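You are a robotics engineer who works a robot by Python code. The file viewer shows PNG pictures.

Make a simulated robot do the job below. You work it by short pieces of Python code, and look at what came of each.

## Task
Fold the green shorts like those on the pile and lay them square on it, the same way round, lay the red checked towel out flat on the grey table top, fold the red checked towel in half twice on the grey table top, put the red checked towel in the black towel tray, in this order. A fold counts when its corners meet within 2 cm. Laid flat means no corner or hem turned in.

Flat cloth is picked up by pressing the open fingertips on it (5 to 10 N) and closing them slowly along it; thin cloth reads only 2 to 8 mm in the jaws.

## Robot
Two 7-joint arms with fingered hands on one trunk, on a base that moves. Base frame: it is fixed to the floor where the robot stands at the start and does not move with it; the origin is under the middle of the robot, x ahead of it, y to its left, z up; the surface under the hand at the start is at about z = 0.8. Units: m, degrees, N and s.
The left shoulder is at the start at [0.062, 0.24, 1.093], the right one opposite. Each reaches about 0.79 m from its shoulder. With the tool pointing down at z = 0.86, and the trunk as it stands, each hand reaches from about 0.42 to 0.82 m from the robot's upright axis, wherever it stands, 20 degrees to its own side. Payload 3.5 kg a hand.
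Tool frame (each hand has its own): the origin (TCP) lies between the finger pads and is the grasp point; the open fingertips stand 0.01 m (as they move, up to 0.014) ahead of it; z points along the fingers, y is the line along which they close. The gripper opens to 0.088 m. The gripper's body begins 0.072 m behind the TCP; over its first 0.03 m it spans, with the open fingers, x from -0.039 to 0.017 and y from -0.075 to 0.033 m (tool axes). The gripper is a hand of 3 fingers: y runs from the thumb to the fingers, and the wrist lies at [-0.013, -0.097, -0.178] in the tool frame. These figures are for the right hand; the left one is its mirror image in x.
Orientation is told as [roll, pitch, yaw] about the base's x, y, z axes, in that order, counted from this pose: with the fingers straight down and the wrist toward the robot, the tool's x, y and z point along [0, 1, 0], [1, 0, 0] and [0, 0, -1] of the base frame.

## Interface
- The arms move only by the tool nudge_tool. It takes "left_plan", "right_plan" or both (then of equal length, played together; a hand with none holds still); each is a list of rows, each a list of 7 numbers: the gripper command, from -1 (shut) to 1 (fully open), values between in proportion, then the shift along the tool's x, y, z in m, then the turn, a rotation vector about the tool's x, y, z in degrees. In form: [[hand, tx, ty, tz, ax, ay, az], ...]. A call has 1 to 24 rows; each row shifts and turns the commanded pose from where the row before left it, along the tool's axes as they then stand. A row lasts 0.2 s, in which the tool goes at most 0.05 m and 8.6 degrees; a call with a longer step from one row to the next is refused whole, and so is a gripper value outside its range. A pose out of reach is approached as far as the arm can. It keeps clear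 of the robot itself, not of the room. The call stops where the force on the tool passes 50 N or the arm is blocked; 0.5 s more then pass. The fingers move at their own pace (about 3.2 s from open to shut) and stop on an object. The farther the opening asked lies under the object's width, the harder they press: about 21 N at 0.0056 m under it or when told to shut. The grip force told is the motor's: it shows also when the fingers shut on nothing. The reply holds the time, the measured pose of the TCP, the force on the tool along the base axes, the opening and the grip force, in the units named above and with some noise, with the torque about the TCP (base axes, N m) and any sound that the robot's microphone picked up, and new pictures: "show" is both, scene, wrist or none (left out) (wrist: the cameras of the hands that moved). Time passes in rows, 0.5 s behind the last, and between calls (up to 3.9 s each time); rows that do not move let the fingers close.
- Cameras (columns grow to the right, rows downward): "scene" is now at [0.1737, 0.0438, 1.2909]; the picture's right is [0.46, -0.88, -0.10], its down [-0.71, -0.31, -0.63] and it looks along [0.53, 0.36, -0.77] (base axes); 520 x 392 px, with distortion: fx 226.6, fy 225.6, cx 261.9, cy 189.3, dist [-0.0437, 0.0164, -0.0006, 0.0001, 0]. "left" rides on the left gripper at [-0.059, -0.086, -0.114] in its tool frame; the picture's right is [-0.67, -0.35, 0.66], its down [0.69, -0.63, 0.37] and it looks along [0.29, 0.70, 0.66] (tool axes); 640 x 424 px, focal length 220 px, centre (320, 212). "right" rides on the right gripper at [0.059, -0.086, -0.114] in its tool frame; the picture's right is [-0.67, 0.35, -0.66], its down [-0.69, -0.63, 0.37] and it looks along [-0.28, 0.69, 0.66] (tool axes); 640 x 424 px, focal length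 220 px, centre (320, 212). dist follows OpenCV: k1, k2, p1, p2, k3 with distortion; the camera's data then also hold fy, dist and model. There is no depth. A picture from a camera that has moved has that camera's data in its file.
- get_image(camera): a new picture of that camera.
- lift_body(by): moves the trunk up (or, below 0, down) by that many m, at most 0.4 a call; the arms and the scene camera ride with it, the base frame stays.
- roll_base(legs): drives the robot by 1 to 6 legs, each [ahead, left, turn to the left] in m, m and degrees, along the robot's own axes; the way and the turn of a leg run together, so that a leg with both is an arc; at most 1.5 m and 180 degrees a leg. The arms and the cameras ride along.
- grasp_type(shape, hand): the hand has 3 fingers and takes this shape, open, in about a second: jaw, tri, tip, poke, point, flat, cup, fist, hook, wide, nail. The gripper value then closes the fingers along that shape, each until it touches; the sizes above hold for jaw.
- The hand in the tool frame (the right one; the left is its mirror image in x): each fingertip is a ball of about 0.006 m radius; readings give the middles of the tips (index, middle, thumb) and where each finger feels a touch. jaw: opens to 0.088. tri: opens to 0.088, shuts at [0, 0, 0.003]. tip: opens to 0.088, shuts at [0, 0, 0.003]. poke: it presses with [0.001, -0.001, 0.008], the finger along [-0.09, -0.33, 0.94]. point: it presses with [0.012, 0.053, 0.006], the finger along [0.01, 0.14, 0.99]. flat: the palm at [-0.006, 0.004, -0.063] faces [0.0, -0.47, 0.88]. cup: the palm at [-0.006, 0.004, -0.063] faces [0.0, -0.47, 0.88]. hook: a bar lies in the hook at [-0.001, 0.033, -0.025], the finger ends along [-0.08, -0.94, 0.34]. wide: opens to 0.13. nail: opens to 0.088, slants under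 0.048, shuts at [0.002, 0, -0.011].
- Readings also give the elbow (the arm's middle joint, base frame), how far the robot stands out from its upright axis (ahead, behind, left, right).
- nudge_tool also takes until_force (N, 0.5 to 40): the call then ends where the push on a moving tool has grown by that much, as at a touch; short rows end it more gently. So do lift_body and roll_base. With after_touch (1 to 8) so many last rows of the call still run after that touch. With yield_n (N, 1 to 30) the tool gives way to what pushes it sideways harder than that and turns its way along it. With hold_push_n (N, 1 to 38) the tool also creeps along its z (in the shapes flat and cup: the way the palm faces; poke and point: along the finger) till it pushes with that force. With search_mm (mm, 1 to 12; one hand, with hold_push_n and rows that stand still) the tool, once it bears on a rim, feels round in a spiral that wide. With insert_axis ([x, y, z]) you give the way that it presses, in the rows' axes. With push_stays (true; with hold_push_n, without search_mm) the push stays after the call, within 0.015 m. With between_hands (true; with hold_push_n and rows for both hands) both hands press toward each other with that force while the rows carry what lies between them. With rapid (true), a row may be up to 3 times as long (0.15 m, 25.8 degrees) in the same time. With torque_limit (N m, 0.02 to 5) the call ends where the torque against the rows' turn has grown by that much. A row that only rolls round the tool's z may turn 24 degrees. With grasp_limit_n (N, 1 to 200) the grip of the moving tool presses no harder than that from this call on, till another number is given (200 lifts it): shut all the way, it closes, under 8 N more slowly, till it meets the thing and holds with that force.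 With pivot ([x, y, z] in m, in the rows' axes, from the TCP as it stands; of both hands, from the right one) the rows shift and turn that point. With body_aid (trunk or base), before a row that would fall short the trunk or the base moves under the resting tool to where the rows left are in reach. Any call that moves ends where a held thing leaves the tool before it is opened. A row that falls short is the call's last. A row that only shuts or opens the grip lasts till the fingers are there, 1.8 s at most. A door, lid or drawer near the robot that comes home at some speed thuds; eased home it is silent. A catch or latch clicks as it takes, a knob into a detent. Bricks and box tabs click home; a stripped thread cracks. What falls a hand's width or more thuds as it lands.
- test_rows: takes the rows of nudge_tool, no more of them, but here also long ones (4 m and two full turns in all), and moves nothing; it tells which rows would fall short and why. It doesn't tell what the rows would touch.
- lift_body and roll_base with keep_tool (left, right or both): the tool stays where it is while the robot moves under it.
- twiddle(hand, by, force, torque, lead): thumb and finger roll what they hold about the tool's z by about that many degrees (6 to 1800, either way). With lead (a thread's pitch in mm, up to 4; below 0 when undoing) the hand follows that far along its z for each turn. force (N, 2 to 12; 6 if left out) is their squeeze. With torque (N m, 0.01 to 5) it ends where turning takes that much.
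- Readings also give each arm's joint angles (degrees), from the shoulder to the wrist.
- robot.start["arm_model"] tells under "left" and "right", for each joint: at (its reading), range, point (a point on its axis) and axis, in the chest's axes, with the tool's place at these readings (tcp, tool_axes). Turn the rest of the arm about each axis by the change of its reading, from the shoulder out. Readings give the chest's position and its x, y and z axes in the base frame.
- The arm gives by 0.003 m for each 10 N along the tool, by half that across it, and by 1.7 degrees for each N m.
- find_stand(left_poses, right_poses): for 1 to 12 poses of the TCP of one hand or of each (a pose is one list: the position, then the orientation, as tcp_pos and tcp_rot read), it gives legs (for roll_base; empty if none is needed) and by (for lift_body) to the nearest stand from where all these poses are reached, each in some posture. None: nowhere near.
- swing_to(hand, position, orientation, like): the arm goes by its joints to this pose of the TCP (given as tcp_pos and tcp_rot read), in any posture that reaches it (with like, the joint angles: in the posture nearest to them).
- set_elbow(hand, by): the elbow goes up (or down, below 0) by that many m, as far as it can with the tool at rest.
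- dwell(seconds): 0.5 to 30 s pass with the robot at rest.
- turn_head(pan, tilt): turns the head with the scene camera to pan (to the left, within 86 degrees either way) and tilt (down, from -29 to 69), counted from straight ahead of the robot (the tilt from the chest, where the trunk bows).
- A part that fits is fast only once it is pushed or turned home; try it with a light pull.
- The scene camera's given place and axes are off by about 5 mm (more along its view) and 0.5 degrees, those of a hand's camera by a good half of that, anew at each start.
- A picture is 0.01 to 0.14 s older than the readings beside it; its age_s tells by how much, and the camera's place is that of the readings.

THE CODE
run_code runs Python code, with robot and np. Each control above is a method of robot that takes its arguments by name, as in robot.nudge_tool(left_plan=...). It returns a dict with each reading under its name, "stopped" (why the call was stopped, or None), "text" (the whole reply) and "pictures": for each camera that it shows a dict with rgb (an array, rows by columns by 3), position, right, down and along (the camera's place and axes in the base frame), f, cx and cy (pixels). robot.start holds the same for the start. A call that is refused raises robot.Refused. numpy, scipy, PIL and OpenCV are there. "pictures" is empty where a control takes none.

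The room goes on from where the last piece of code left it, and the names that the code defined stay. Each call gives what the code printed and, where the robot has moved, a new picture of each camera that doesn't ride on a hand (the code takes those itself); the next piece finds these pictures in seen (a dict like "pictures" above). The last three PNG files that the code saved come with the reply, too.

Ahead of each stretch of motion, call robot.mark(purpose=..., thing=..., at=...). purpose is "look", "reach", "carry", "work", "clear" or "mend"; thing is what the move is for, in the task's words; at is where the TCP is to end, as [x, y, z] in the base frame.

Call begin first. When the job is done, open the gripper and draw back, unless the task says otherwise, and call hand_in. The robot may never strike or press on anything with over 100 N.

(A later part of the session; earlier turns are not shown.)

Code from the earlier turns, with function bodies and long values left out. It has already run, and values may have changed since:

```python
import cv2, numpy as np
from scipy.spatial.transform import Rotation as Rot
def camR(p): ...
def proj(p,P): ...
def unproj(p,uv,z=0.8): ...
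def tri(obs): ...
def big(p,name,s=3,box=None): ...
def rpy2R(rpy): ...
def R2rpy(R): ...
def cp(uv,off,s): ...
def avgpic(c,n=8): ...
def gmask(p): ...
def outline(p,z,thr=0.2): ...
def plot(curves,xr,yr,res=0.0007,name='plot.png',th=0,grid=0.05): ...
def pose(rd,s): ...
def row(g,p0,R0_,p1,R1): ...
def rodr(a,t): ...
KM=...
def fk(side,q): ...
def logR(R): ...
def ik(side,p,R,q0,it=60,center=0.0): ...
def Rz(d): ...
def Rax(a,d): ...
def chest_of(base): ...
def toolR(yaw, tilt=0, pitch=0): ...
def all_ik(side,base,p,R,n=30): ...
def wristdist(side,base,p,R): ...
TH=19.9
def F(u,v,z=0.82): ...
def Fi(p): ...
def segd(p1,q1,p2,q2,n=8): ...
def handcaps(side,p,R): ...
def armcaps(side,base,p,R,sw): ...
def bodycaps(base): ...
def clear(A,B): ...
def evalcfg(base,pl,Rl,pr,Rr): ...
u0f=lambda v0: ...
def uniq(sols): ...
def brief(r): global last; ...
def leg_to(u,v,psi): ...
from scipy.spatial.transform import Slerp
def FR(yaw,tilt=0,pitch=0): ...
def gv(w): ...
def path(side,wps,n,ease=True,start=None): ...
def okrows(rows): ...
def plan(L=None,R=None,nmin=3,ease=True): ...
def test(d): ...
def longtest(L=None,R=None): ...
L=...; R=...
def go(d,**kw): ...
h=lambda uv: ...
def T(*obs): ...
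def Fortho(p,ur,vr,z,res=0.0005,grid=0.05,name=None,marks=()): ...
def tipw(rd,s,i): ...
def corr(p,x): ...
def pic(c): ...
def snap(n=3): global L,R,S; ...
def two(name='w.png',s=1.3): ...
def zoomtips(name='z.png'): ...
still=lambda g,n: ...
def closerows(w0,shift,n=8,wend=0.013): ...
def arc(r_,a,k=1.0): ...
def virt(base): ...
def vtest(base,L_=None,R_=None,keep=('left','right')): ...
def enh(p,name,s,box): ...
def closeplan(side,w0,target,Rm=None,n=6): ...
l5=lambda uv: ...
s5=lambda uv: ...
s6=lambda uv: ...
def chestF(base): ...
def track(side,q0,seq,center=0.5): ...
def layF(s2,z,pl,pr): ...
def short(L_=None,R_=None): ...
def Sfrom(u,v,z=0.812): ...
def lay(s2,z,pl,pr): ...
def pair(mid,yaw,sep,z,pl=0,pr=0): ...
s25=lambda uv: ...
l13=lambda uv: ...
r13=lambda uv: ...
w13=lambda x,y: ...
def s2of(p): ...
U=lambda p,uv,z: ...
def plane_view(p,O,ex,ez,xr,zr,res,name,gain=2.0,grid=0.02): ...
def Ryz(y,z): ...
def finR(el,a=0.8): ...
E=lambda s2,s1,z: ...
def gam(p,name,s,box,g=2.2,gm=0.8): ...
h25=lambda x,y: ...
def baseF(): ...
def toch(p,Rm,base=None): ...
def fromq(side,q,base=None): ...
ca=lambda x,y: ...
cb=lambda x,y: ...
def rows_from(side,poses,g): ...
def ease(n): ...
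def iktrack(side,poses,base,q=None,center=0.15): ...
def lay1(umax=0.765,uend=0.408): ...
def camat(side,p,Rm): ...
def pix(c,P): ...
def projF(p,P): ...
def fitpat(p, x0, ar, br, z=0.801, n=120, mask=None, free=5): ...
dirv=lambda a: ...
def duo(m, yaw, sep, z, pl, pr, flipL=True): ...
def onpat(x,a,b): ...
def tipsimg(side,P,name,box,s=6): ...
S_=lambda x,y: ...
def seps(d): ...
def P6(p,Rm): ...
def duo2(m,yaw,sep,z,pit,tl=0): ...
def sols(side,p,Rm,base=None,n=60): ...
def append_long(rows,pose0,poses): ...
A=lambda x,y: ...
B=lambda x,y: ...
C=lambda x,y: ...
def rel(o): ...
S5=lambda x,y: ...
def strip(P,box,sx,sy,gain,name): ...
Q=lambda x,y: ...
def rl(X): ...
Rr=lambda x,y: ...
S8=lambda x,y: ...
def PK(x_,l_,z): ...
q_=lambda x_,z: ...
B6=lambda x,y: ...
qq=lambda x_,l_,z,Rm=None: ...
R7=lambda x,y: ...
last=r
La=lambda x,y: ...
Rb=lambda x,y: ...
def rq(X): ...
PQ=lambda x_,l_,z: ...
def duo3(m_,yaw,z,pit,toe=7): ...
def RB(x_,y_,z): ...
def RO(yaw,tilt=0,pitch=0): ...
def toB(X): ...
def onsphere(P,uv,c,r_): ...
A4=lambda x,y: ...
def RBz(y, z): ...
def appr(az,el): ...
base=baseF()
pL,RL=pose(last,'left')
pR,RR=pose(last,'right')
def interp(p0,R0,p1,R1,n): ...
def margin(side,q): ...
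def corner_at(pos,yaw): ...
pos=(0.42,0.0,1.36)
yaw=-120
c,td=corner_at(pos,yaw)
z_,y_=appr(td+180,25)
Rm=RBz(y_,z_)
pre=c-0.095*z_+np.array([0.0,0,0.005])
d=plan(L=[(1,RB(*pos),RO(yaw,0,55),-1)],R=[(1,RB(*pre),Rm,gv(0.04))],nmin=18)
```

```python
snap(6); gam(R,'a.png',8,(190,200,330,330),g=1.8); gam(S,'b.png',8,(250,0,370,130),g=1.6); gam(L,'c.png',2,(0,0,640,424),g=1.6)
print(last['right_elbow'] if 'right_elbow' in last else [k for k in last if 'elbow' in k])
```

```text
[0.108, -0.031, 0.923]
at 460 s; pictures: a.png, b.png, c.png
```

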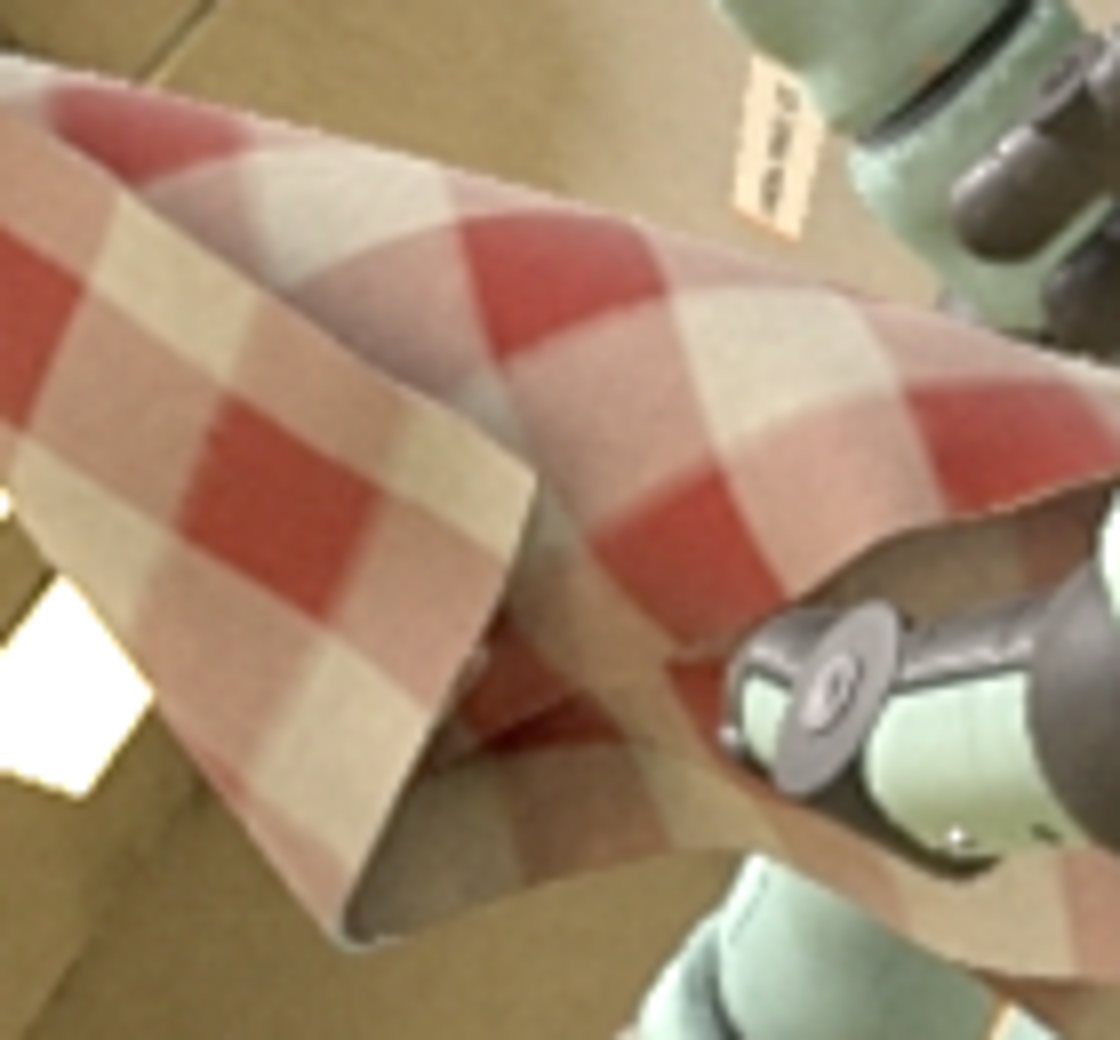

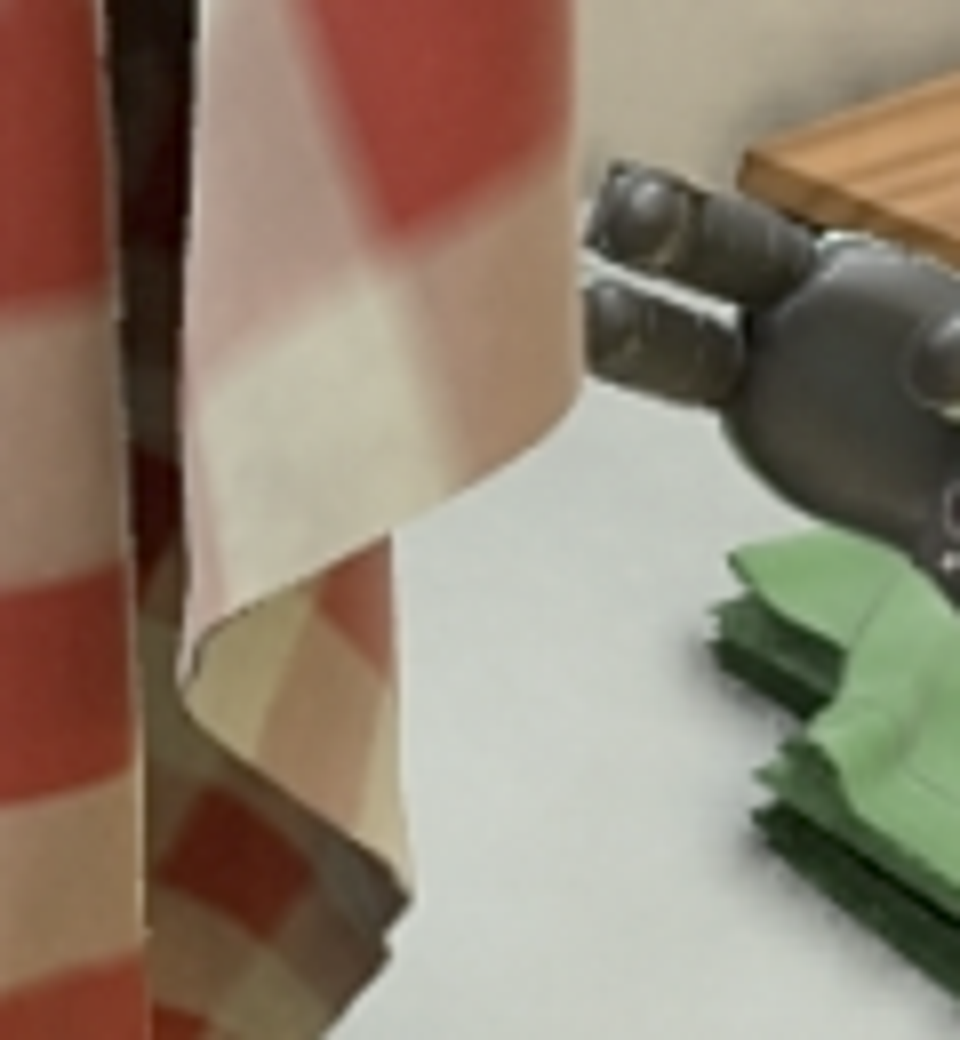

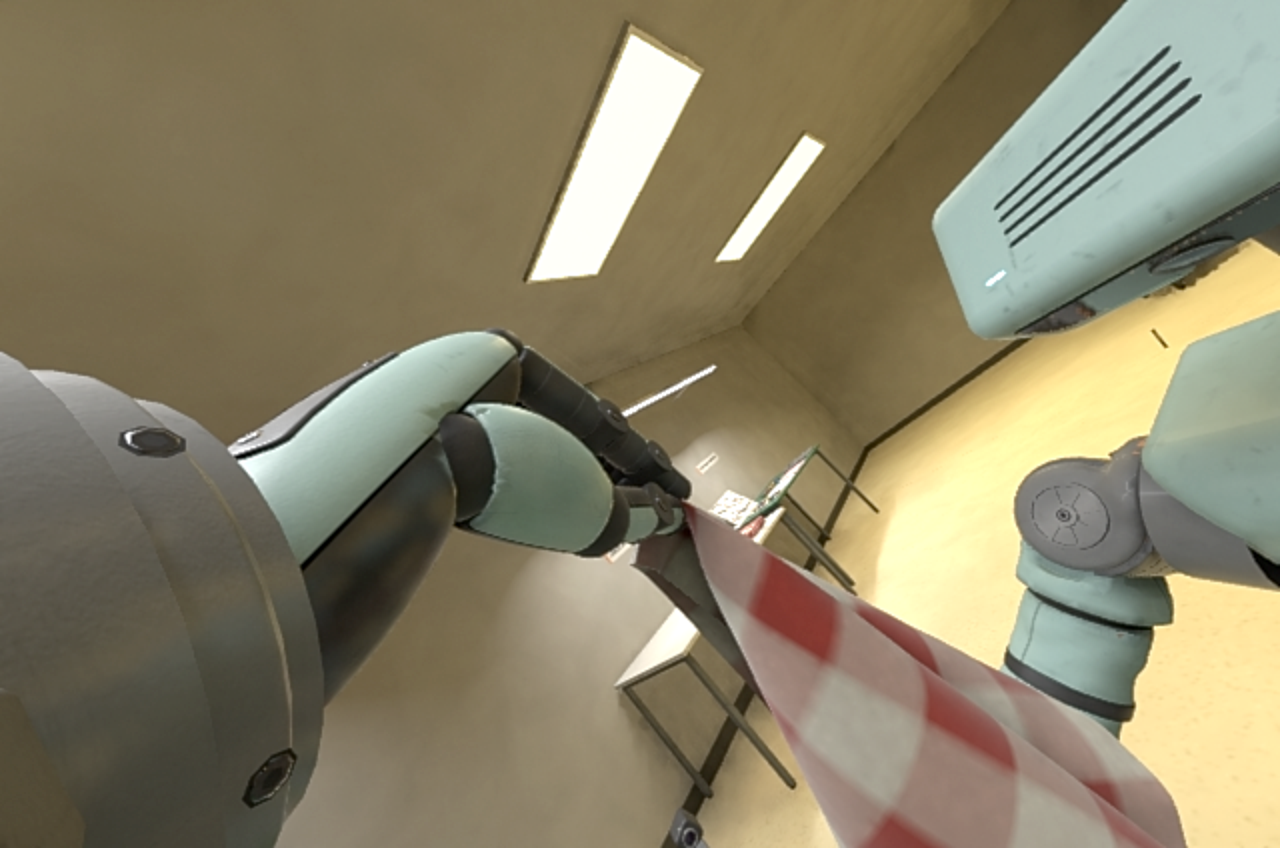

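```python
rp=lambda x,y:(190+x/8-0.5,200+y/8-0.5); sp=lambda x,y:(250+x/8-0.5,y/8-0.5)
for a,b in [((325,620),(385,255)),((432,715),(450,497)),((355,870),(228,612)),((248,770),(200,385))]:
    X,e=T((R,rp(*a)),(S,sp(*b))); print(toB(X),e)
pts={(9,6):(382,487),(8,6):(325,620),(9,5):(228,395),(8,5):(175,528),(9,4):(85,285),(9.63,6.78):(535,475),(9,6.78):(507,565),(8,6.78):(432,715),(9.63,6):(405,400),(9.63,5):(258,290),(9.63,4):(120,190)}
obj=np.array([[k[0]*0.0247,k[1]*0.0247,0] for k in pts]); img=np.array([rp(*v) for v in pts.values()])
K=np.array([[R['f'],0,R['cx']],[0,R['f'],R['cy']],[0,0,1.]])
ok,rv,tv,er=cv2.solvePnPGeneric(obj,img,K,None,flags=cv2.SOLVEPNP_IPPE)
C=np.column_stack([R['right'],R['down'],R['along']])
for r_,t_,e_ in zip(rv,tv,er):
    Rc=cv2.Rodrigues(r_)[0]; W=lambda a,b: toB(Fi(R['position']+C@(Rc@np.array([a*0.0247,b*0.0247,0])+t_.ravel())))
    print(e_,'tip',W(9.63,6.78),'86',W(8,6),'96',W(9,6),'n',(Rz(-baseF()[2]-TH)@C@Rc[:,2]).round(2),'a',(Rz(-baseF()[2]-TH)@C@Rc[:,0]).round(2),'b',(Rz(-baseF()[2]-TH)@C@Rc[:,1]).round(2))
print(onsphere(R,rp(535,475),last['left_tcp_pos'],0.165),onsphere(R,rp(535,475),last['left_tcp_pos'],0.16))
print(toB(Fi(R['position'])),toB(Fi(S['position'])))
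```

```text
[ 0.3856 -0.0289  1.2185] [0.01, 0.01]
[ 0.3826 -0.0362  1.1978] [0.0111, 0.0111]
[ 0.337  -0.0103  1.2062] [0.0072, 0.0072]
[ 0.3421 -0.0084  1.2255] [0.0098, 0.0098]
[0.6448] tip [ 0.4342 -0.0509  1.2056] 86 [ 0.3953 -0.0402  1.2248] 96 [ 0.4195 -0.0452  1.2247] n [ 0.2   0.97 -0.14] a [ 0.98 -0.2  -0.  ] b [-0.03 -0.14 -0.99]
[1.4544] tip [ 0.4132 -0.0125  1.2168] 86 [ 0.4052 -0.0563  1.2184] 96 [ 0.4146 -0.0351  1.2267] n [-0.84  0.17  0.51] a [0.38 0.86 0.34] b [-0.38  0.48 -0.79]
[array([ 0.4365, -0.0552,  1.2053]), array([0.3636, 0.0878, 1.2328])] [array([ 0.4317, -0.0458,  1.2071]), array([0.3684, 0.0784, 1.231 ])]
[ 0.5382 -0.2547  1.1669] [ 0.1841 -0.0005  1.2851]
at 460 s; pictures: none, as the robot has not moved
```

```python
r_,t_=rv[0],tv[0]; Rc=cv2.Rodrigues(r_)[0]
Wb=lambda a,b: R['position']+C@(Rc@np.array([a*0.0247,b*0.0247,0])+t_.ravel())
for ab in [(9.63,6.78),(9,6.78),(8,6.78),(7,6.78),(8,6),(9.63,4),(9.63,0)]:
    uv=np.array(proj(S,Wb(*ab))).ravel(); print(ab,toB(Fi(Wb(*ab))),((uv+0.5-[250,0])*8).round(0))
print(toB(Fi(last['left_tcp_pos'])))
X,e=T((R,rp(348,935)),(S,sp(560,420))); print(toB(X),e)
X,e=T((R,rp(348,935)),(S,sp(450,497))); print(toB(X),e)
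R_first=R; S_first=S
# the flap behind it
print(last['right_ft_force'])
```

```text
(9.63, 6.78) [ 0.4342 -0.0509  1.2056] [531.  97.]
(9, 6.78) [ 0.4189 -0.0478  1.2056] [522. 148.]
(8, 6.78) [ 0.3947 -0.0429  1.2057] [506. 240.]
(7, 6.78) [ 0.3705 -0.0379  1.2058] [488. 346.]
(8, 6) [ 0.3953 -0.0402  1.2248] [516.  10.]
(9.63, 4) [ 0.4363 -0.0416  1.2736] [ 585. -901.]
(9.63, 0) [ 0.4395 -0.0281  1.3714] [-81996. -24189.]
[ 0.4205 -0.0004  1.3601]
[ 0.3603 -0.0439  1.2032] [0.0006, 0.0006]
[ 0.349  -0.032   1.2037] [0.0012, 0.0012]
[6.8, -1.8, -6.5]
at 460 s; pictures: none, as the robot has not moved
```

```python
G=toB(Fi(Wb(9.63-0.62,6.78-0.62))); print(G)
z_,y_=appr(147,35); Rm=RBz(y_,z_)
pre=G-0.045*z_
d=plan(R=[(1,RB(*pre),Rm,gv(0.032))],nmin=6); test(d)
print(pre,pix(camat('right',RB(*pre),Rm),Wb(9.63,6.78)),pix(camat('right',RB(*G),Rm),Wb(9.63,6.78)))
robot.mark(purpose='reach',thing='red checked towel',at=RB(*G).tolist())
go(d)
snap(4); big(S,'s.png',2.4); tipsimg('right',R,'b.png',(200,160,380,340),s=6);
```

```text
[ 0.4196 -0.0458  1.2208]
6 rows: ['every row is in reach']
[ 0.4505 -0.0659  1.195 ] (array([297., 261.]), 0.176) (array([339., 245.]), 0.144)
L F [0.397  0.1229 1.3602] rot [-0.1, -54.8, -141.4] f [3.3, 2.9, -2.2] w 0.0 gf 21.1 q [101.4, 20.5, 4.0, 69.2, 156.9, -106.9, 9.6]
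R F [0.3768 0.0542 1.1952] rot [124.6, -0.2, 35.5] f [7.5, -2.1, -8.1] w 0.0312 gf 0.2 q [52.6, 19.2, -0.4, 100.2, 152.4, -76.2, 85.7]
base F [0.0815 0.4009] -41.4 chest [-0.0238, 0.3909, 1.0958] head [-0.1, 44.0] t 461.4 stopped None
  >> right joints allow a turn about the tool's z of: [40.0, -50.0]
at 462 s; pictures: scene, s.png, b.png
```

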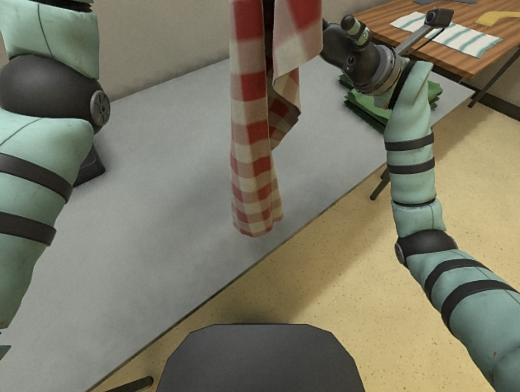

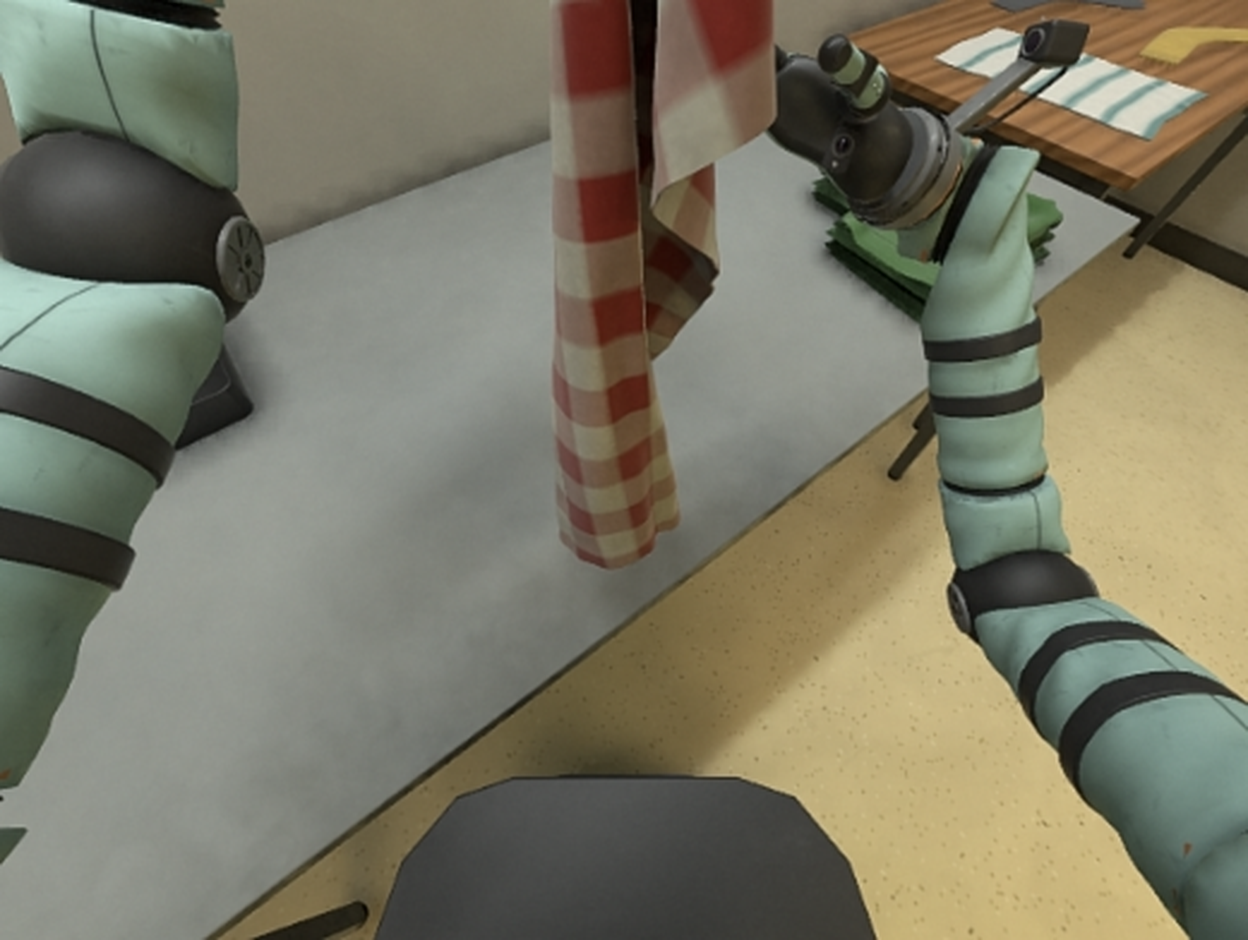

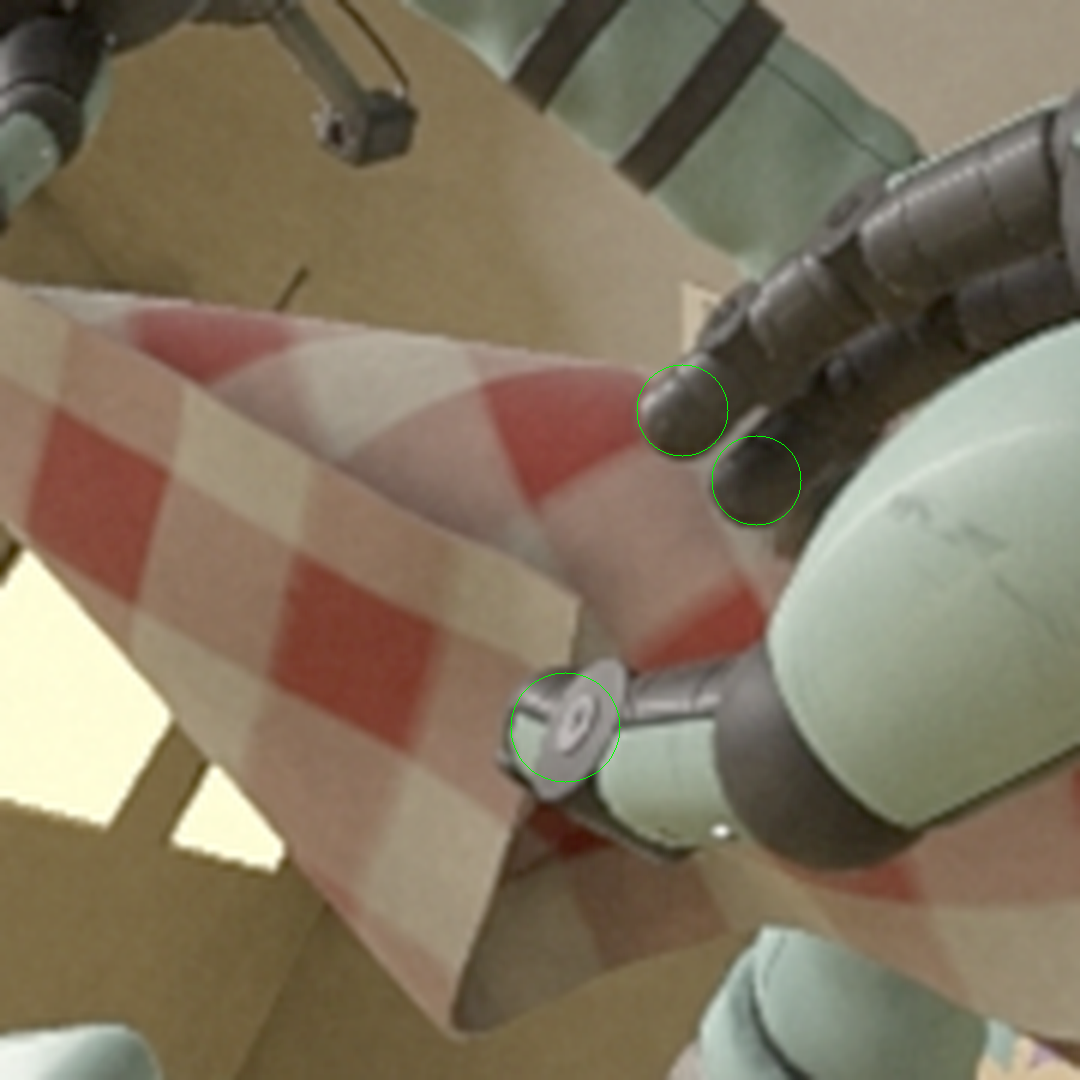

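```python
rp2=lambda x,y:(200+x/6-0.5,160+y/6-0.5)
def pnp(P,pts,f):
    obj=np.array([[k[0]*0.0247,k[1]*0.0247,0] for k in pts]); img=np.array([f(*v) for v in pts.values()])
    K=np.array([[P['f'],0,P['cx']],[0,P['f'],P['cy']],[0,0,1.]]); ok,rv,tv,er=cv2.solvePnPGeneric(obj,img,K,None,flags=cv2.SOLVEPNP_IPPE)
    C=np.column_stack([P['right'],P['down'],P['along']]); out=[]
    for r_,t_,e_ in zip(rv,tv,er):
        Rc=cv2.Rodrigues(r_)[0]; out.append((float(e_[0]),(lambda a,b,Rc=Rc,t_=t_: P['position']+C@(Rc@np.array([a*0.0247,b*0.0247,0])+t_.ravel())),(Rz(-baseF()[2]-TH)@C@Rc).round(2)))
    return out
o=pnp(R,{(9,6):(440,628),(8,6):(408,752),(9,5):(300,555),(8,5):(270,675),(9,4):(168,472),(8,4):(135,605),(9,3):(55,410),(8,3):(22,535),(9.63,6.78):(578,598),(9.63,6):(455,540),(9.63,5):(318,465),(9.63,4):(188,385),(8,6.78):(512,825)},rp2)
for e,W,M in o: print(e,toB(Fi(W(9.63,6.78))),toB(Fi(W(9,6))),M[:,2])
X,e=T((R,rp2(578,598)),(R_first,rp(535,475))); print(toB(X),e)
X,e=T((R,rp2(535,500)),(R_first,rp(505,365))); print('behind',toB(X),e)
X,e=T((R,rp2(480,385)),(R_first,rp(458,220))); print('behind',toB(X),e)
X,e=T((R,rp2(745,580)),(R_first,rp(722,460))); print('behind',toB(X),e)
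for t_ in last['right_fingertips']: print(toB(Fi(RB(*G)+pose(last,'right')[1]@np.array(t_))))
snap(4); tipsimg('right',R,'b.png',(200,160,380,340),s=6);
```

```text
0.7874816531106742 [ 0.432  -0.0457  1.2058] [ 0.4175 -0.0413  1.2253] [ 0.16  0.98 -0.1 ]
3.5329967220821628 [0.4041 0.0053 1.2241] [ 0.4056 -0.0183  1.2316] [-0.8   0.14  0.59]
[ 0.4503 -0.0824  1.2   ] [0.0001, 0.0001]
behind [ 0.4471 -0.0551  1.2144] [0.0, 0.0]
behind [ 0.4415 -0.0062  1.2416] [0.0002, 0.0002]
behind [ 0.4442 -0.0443  1.1866] [0.0006, 0.0006]
[ 0.4318 -0.0279  1.227 ]
[ 0.4254 -0.0234  1.2151]
[ 0.4047 -0.0635  1.2221]
at 462 s; pictures: b.png
```

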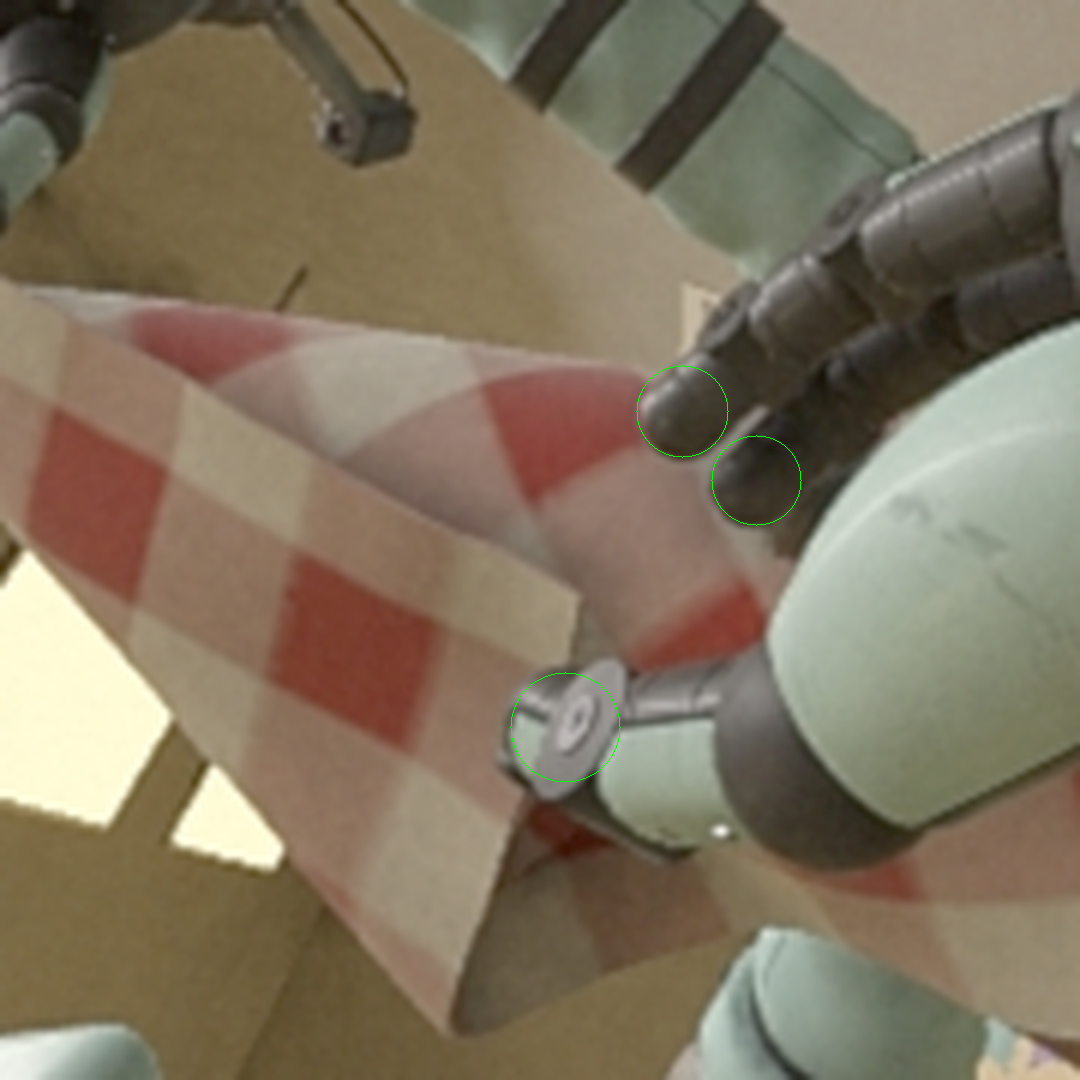

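```python
G=np.array([0.4185,-0.0432,1.2208])
d=plan(R=[(1,RB(*G),Rm,gv(0.032))],nmin=5)
d['right_plan']+=[[-1,0,0,0,0,0,0]]*2
test(d); go(d)
snap(4); big(S,'s.png',2.4); tipsimg('right',R,'b.png',(200,160,380,340),s=6); print(last['right_fingertips'])
```

```text
7 rows: ['every row is in reach']
L F [0.3971 0.1229 1.3602] rot [-0.1, -54.8, -141.4] f [3.0, 2.7, -2.4] w 0.0 gf 20.7 q [101.4, 20.5, 4.0, 69.1, 156.9, -106.9, 9.6]
R F [0.3671 0.0928 1.2208] rot [125.1, 0.1, 35.5] f [7.0, -2.3, -7.5] w 0.0 gf 20.7 q [53.0, 18.8, -2.9, 108.9, 145.0, -66.6, 89.4]
base F [0.0815 0.4009] -41.4 chest [-0.0237, 0.3909, 1.0958] head [-0.1, 44.0] t 465.5 stopped None
  >> left_mean force: [3.18, 2.81, -2.27]
  >> right_mean force: [7.01, -1.46, -8.05]
  >> right joints allow a turn about the tool's z of: [40.0, -50.0]
[[0.0054, 0.0033, 0.0046], [-0.0081, -0.0006, 0.0034], [0.0013, -0.0036, 0.0039]]
at 466 s; pictures: scene, s.png, b.png
```

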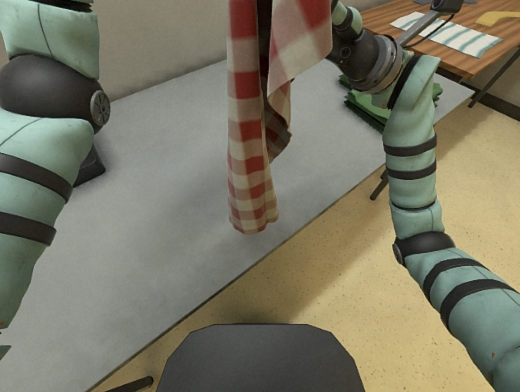

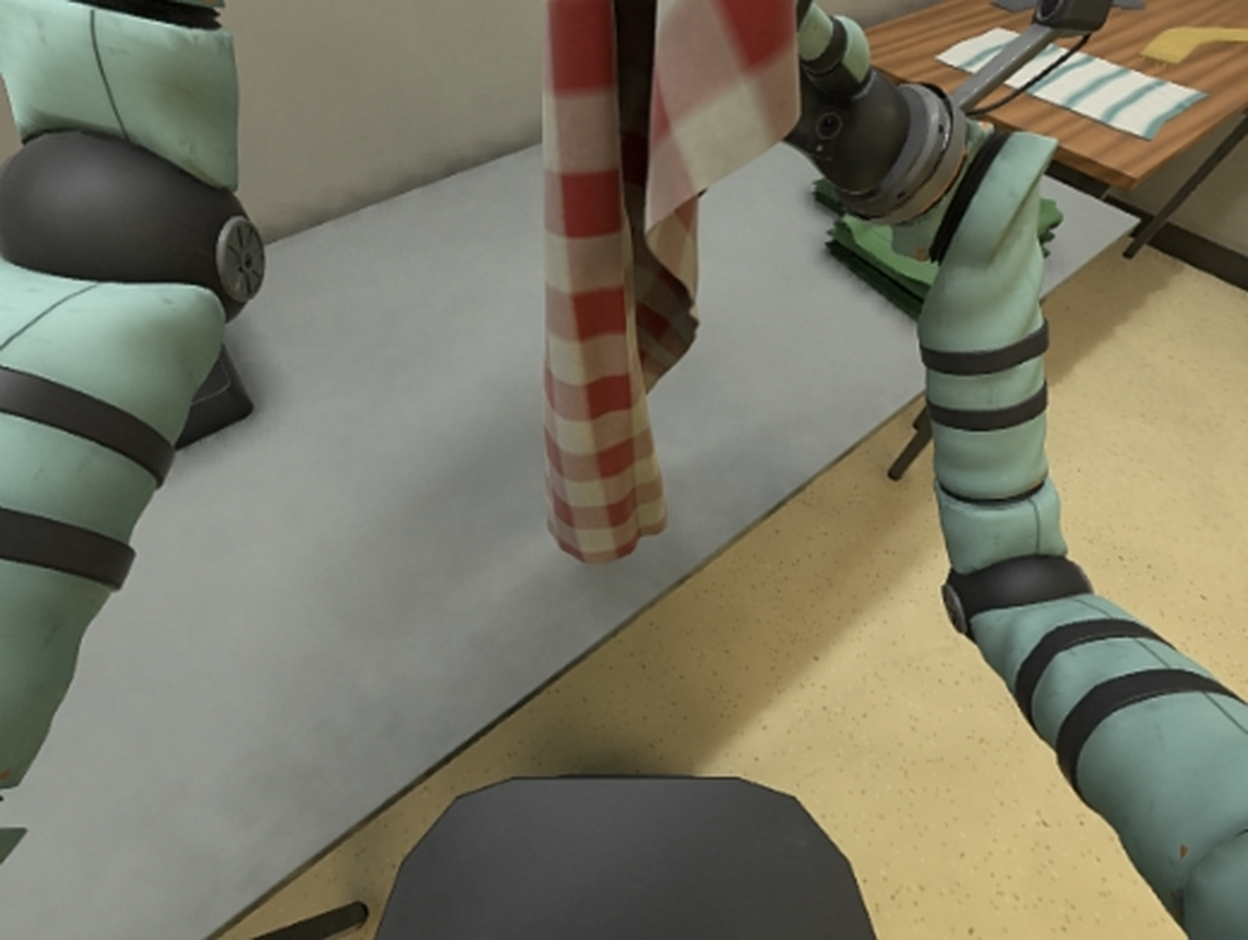

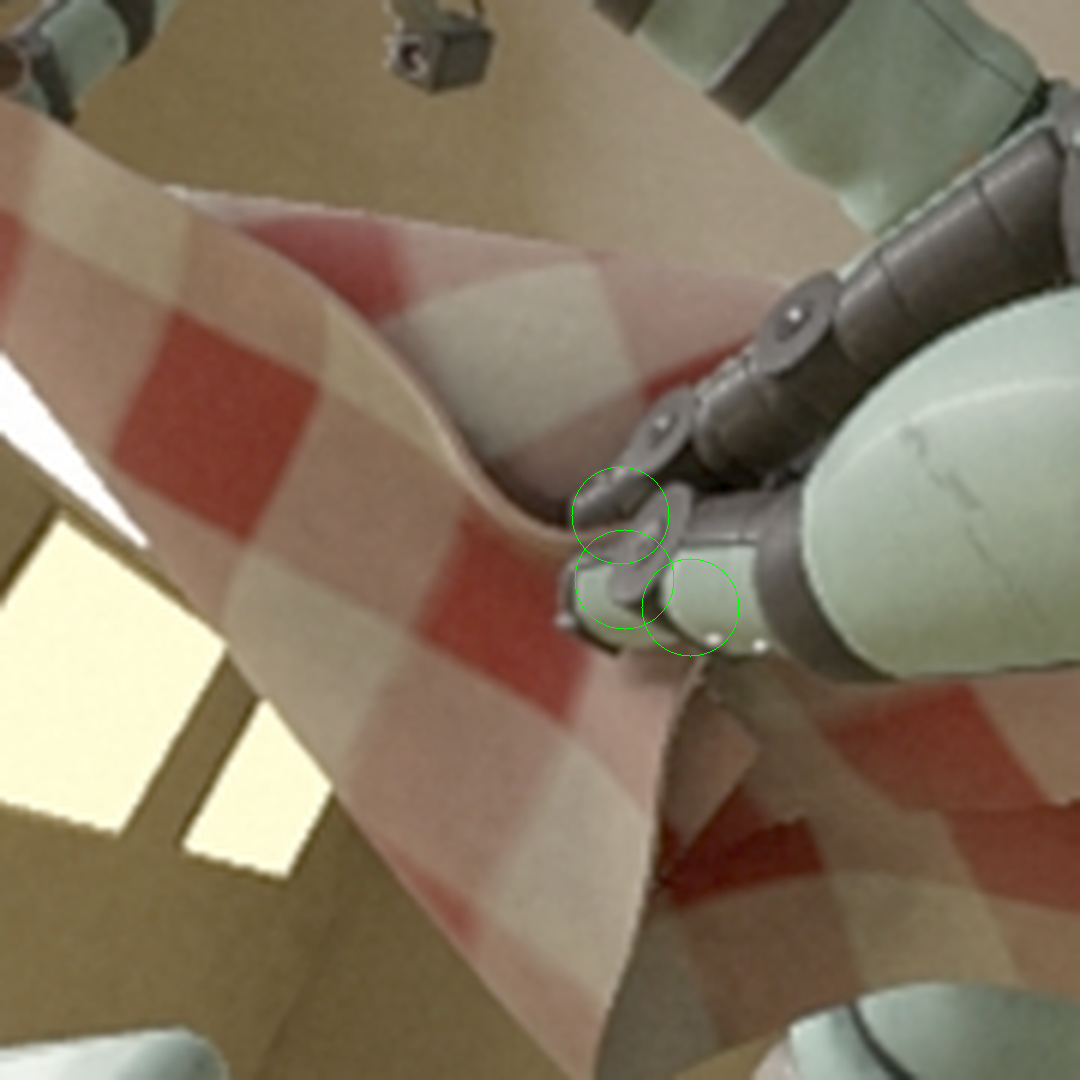

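```python
base=baseF(); pL,RL=pose(last,'left'); pR,RR=pose(last,'right')
print('spread',sols('right',RB(0.50,-0.20,1.20),RO(215,0,-62)))
print('spread nat',sols('right',RB(0.50,-0.20,1.20),RO(200,0,-40)))
for nm,p,Rm_ in [('a',(0.44,-0.07,1.39),RO(110,-30,10)),('b',(0.50,-0.05,1.40),RO(215,0,-62)),('c',(0.50,-0.03,1.40),RO(230,0,-70)),('d',(0.46,-0.05,1.39),RO(150,-30,-20)),('e',(0.5,-0.03,1.40),RBz((0,1,0),(0.7,0,-0.7))),('f',(0.48,-0.03,1.40),RBz((0.0,0.7,0.7),(0,0.7,-0.7))),('g',(0.5,-0.03,1.40),RBz((-0.5,0.85,0),(0.7,0.4,-0.6)))]:
    print(nm,(Rz(-base[2]-TH)@Rm_).round(2).T.tolist(),sols('right',RB(*p),Rm_))
    tr=iktrack('right',interp(pR,RR,RB(*p),Rm_,12),base); print('    track',max(t[1] for t in tr),tr[-1][0],min(margin('right',t[0]) for t in tr))
```

```text
spread [(array([ 113.,   82.,  -56.,  106., -106.,  114.,  -15.]), 38, array([-0.03, -0.11,  1.23])), (array([143.,  85., -95., 106., -88.,  96., -13.]), 27, array([-0.06, -0.08,  1.28])), (array([ 106.,   78.,  -45.,  105.,  150., -122., -114.]), 14, array([-0.01, -0.12,  1.21])), (array([ 156.,  -14.,  112.,  106.,   30.,  132., -137.]), 9, array([0.25, 0.22, 1.28])), (array([ 154.,  -15.,  110.,  106.,  -51., -134.,  141.]), 8, array([0.25, 0.22, 1.28])), (array([ -9., 142.,  47.,  96., -65.,  84., -22.]), 5, array([-0.07, -0.02,  1.32]))]
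spread nat [(array([ 134.,   69.,  -82.,   88., -110.,  137.,  -20.]), 27, array([ 0.03, -0.08,  1.29])), (array([ 154.,  -13.,  114.,   88.,    6.,  141., -118.]), 10, array([0.25, 0.21, 1.28])), (array([ 159.,  -11.,  121.,   88.,  -74., -133.,  168.]), 4, array([0.24, 0.21, 1.3 ]))]
a [[-0.84, -0.21, -0.49], [-0.34, 0.93, 0.17], [0.42, 0.31, -0.85]] [(array([128.,  54., -38.,  67., -93., 113.,  96.]), 42, array([ 0.1 , -0.06,  1.29])), (array([150.,  64., -85.,  67., -52.,  94.,  89.]), 20, array([ 0.03, -0.03,  1.34])), (array([ 123.,   46.,  -22.,   66.,  156., -126.,    2.]), 8, array([ 0.13, -0.06,  1.27])), (array([ 163.,   62., -110.,   67., -160.,  -91.,  -46.]), 4, array([ 0.01, -0.  ,  1.37]))]
    track 0.0347 [ 123.   44.  -18.   66.  154. -129.    5.] 1.0
b [[0.57, -0.82, 0.0], [-0.38, -0.27, -0.88], [0.72, 0.51, -0.47]] [(array([ 155.,   43.,  -85.,   48., -105.,  134.,  -36.]), 15, array([0.11, 0.04, 1.37])), (array([ 168.,   -0.,  119.,   47.,  -30., -159., -147.]), 2, array([0.19, 0.2 , 1.36]))]
    track 0.9395 [ 169.  -14.  -64.    3.  163. -163.  171.] 1.0
c [[0.77, -0.64, 0.0], [-0.22, -0.26, -0.94], [0.6, 0.72, -0.34]] [(array([148.,  49., -74.,  57., -99., 121., -36.]), 22, array([0.1 , 0.  , 1.35])), (array([ 139.,   44.,  -50.,   56.,  158., -137., -118.]), 6, array([ 0.13, -0.01,  1.33]))]
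    track 0.848 [ 121.   11.  -11.   76.  155. -139.  164.] 1.0
d [[-0.28, -0.84, -0.47], [-0.81, 0.47, -0.34], [0.51, 0.28, -0.81]] []
    track 1.1964 [ 169.  146.  111.    3.  163. -163.   43.] 1.0
e [[-0.71, -0.0, -0.71], [-0.0, 1.0, -0.0], [0.71, 0.0, -0.71]] [(array([ 128.,   37.,  -24.,   67.,  122., -123.,    2.]), 41, array([ 0.17, -0.02,  1.28])), (array([ 134.,   46.,  -44.,   68., -118.,  106.,  106.]), 36, array([ 0.13, -0.03,  1.31])), (array([154.,  55., -85.,  68., -77.,  81., 109.]), 16, array([ 0.06, -0.  ,  1.36])), (array([160., -11.,  97.,  68.,  65., 145.,  18.]), 10, array([0.23, 0.22, 1.31])), (array([ 163.,  -11.,  102.,   68.,   -7., -140.,  -52.]), 7, array([0.22, 0.23, 1.32])), (array([125.,  17.,   8.,  67., 151., 163.,  55.]), 1, array([0.23, 0.03, 1.25]))]
    track 0.0002 [ 129.   39.  -27.   67.  122. -121.    1.] 3.0
f [[-1.0, -0.0, 0.0], [-0.0, 0.71, 0.71], [-0.0, 0.71, -0.71]] [(array([124.,  58., -56.,  65., -45.,  75., 123.]), 46, array([ 0.09, -0.08,  1.26])), (array([111.,  43., -18.,  64., -87.,  92., 132.]), 40, array([ 0.15, -0.08,  1.21])), (array([ 110.,   27.,    9.,   64., -124.,  114.,  127.]), 40, array([ 0.21, -0.04,  1.19])), (array([144.,  62., -97.,  65.,  -9.,  72., 104.]), 26, array([ 0.05, -0.05,  1.32])), (array([ 110.,   36.,   -7.,   64.,  140., -100.,   13.]), 24, array([ 0.18, -0.06,  1.2 ])), (array([ 145.,   62.,  -98.,   65., -148.,  -73.,  -37.]), 16, array([ 0.05, -0.05,  1.32])), (array([ 165.,   11.,  141.,   65.,   11., -156.,  -11.]), 5, array([0.18, 0.15, 1.36]))]
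    track 0.0001 [ 111.   25.   13.   64.  130. -117.   23.] 21.0
g [[-0.51, -0.3, -0.8], [-0.5, 0.87, -0.01], [0.7, 0.4, -0.6]] [(array([130.,  51., -45.,  65., -88.,  95.,  77.]), 40, array([ 0.11, -0.05,  1.29])), (array([ 120.,   30.,   -3.,   64.,  130., -130.,  -22.]), 34, array([ 0.2 , -0.02,  1.24])), (array([150.,  59., -89.,  65., -47.,  78.,  68.]), 20, array([ 0.05, -0.02,  1.35])), (array([ 166.,   55., -120.,   65., -157.,  -75.,  -84.]), 4, array([0.04, 0.02, 1.38])), (array([168.,   1., 126.,  65.,  54., 150., -15.]), 2, array([0.19, 0.2 , 1.36])), (array([ 168.,    1.,  125.,   65.,   -3., -150.,  -72.]), 2, array([0.19, 0.2 , 1.36]))]
    track 0.0148 [ 120.   34.   -9.   64.  132. -123.  -26.] 1.0
at 466 s; pictures: none, as the robot has not moved
```

```python
WR=[(0.5,RB(0.462,-0.078,1.30),Slerp([0,1],Rot.from_matrix([RR,RO(45,0,40)]))(0.5).as_matrix(),-1),(1,RB(0.485,-0.068,1.385),RO(45,0,40),-1)]
WL=[(0.5,RB(0.432,0.02,1.36),RO(-100,0,54),-1),(1,RB(0.45,0.052,1.37),RO(-75,0,52),-1)]
d=plan(L=WL,R=WR,nmin=16); test(d); print(seps(d))
tr=iktrack('right',interp(pR,RR,*WR[0][1:3],6)+interp(*WR[0][1:3],*WR[1][1:3],6),base); print(max(t[1] for t in tr),[t[0].astype(int).tolist() for t in tr[1::2]])
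```

```text
20 rows: ['every row is in reach']
[0.1426 0.1393 0.136  0.1329 0.1301 0.1277 0.1257 0.1238 0.1216 0.1188 0.116  0.1145 0.1141 0.1146 0.1158 0.1175 0.1196 0.1217 0.1239 0.1259]
0.0001 [[64, 20, 6, 101, 141, -85, 92], [74, 27, 9, 96, 138, -97, 89], [84, 35, 7, 91, 135, -104, 81], [93, 41, 1, 91, 127, -105, 73], [101, 45, -6, 92, 118, -104, 65], [108, 49, -13, 95, 106, -102, 56]]
at 470 s; pictures: scene
```

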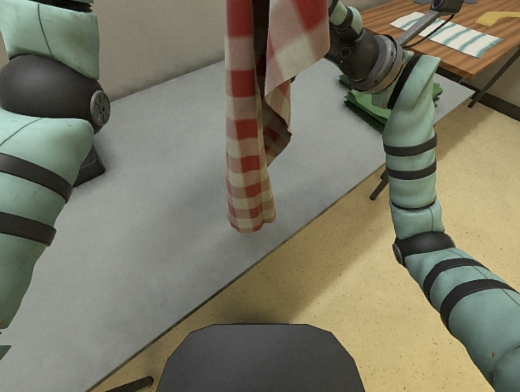

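```python
robot.mark(purpose='mend',thing='red checked towel',at=RB(0.485,-0.068,1.385).tolist())
go(d)
snap(4); big(S,'s.png',2.0); two('w.png',1.3); gam(R,'b.png',6,(230,180,400,350),g=1.7)
```

```text
L F [0.4518 0.1428 1.3704] rot [-0.5, -52.2, -96.3] f [3.4, 0.6, 1.0] w 0.0 gf 21.1 q [94.9, 38.6, 2.4, 97.7, 118.1, -88.7, 32.3]
R F [0.401  0.0285 1.3849] rot [0.1, -40.0, 23.5] f [0.4, -0.6, -2.7] w 0.0 gf 21.4 q [108.2, 46.1, -10.5, 95.3, 105.5, -105.9, 58.2]
base F [0.0815 0.4009] -41.4 chest [-0.0237, 0.3912, 1.0953] head [-0.1, 44.0] t 474.9 stopped None
  >> left joints allow a turn about the tool's z of: [60.0, -140.0]
  >> right joints allow a turn about the tool's z of: [120.0, -80.0]
at 475 s; pictures: scene, s.png, w.png, b.png
```

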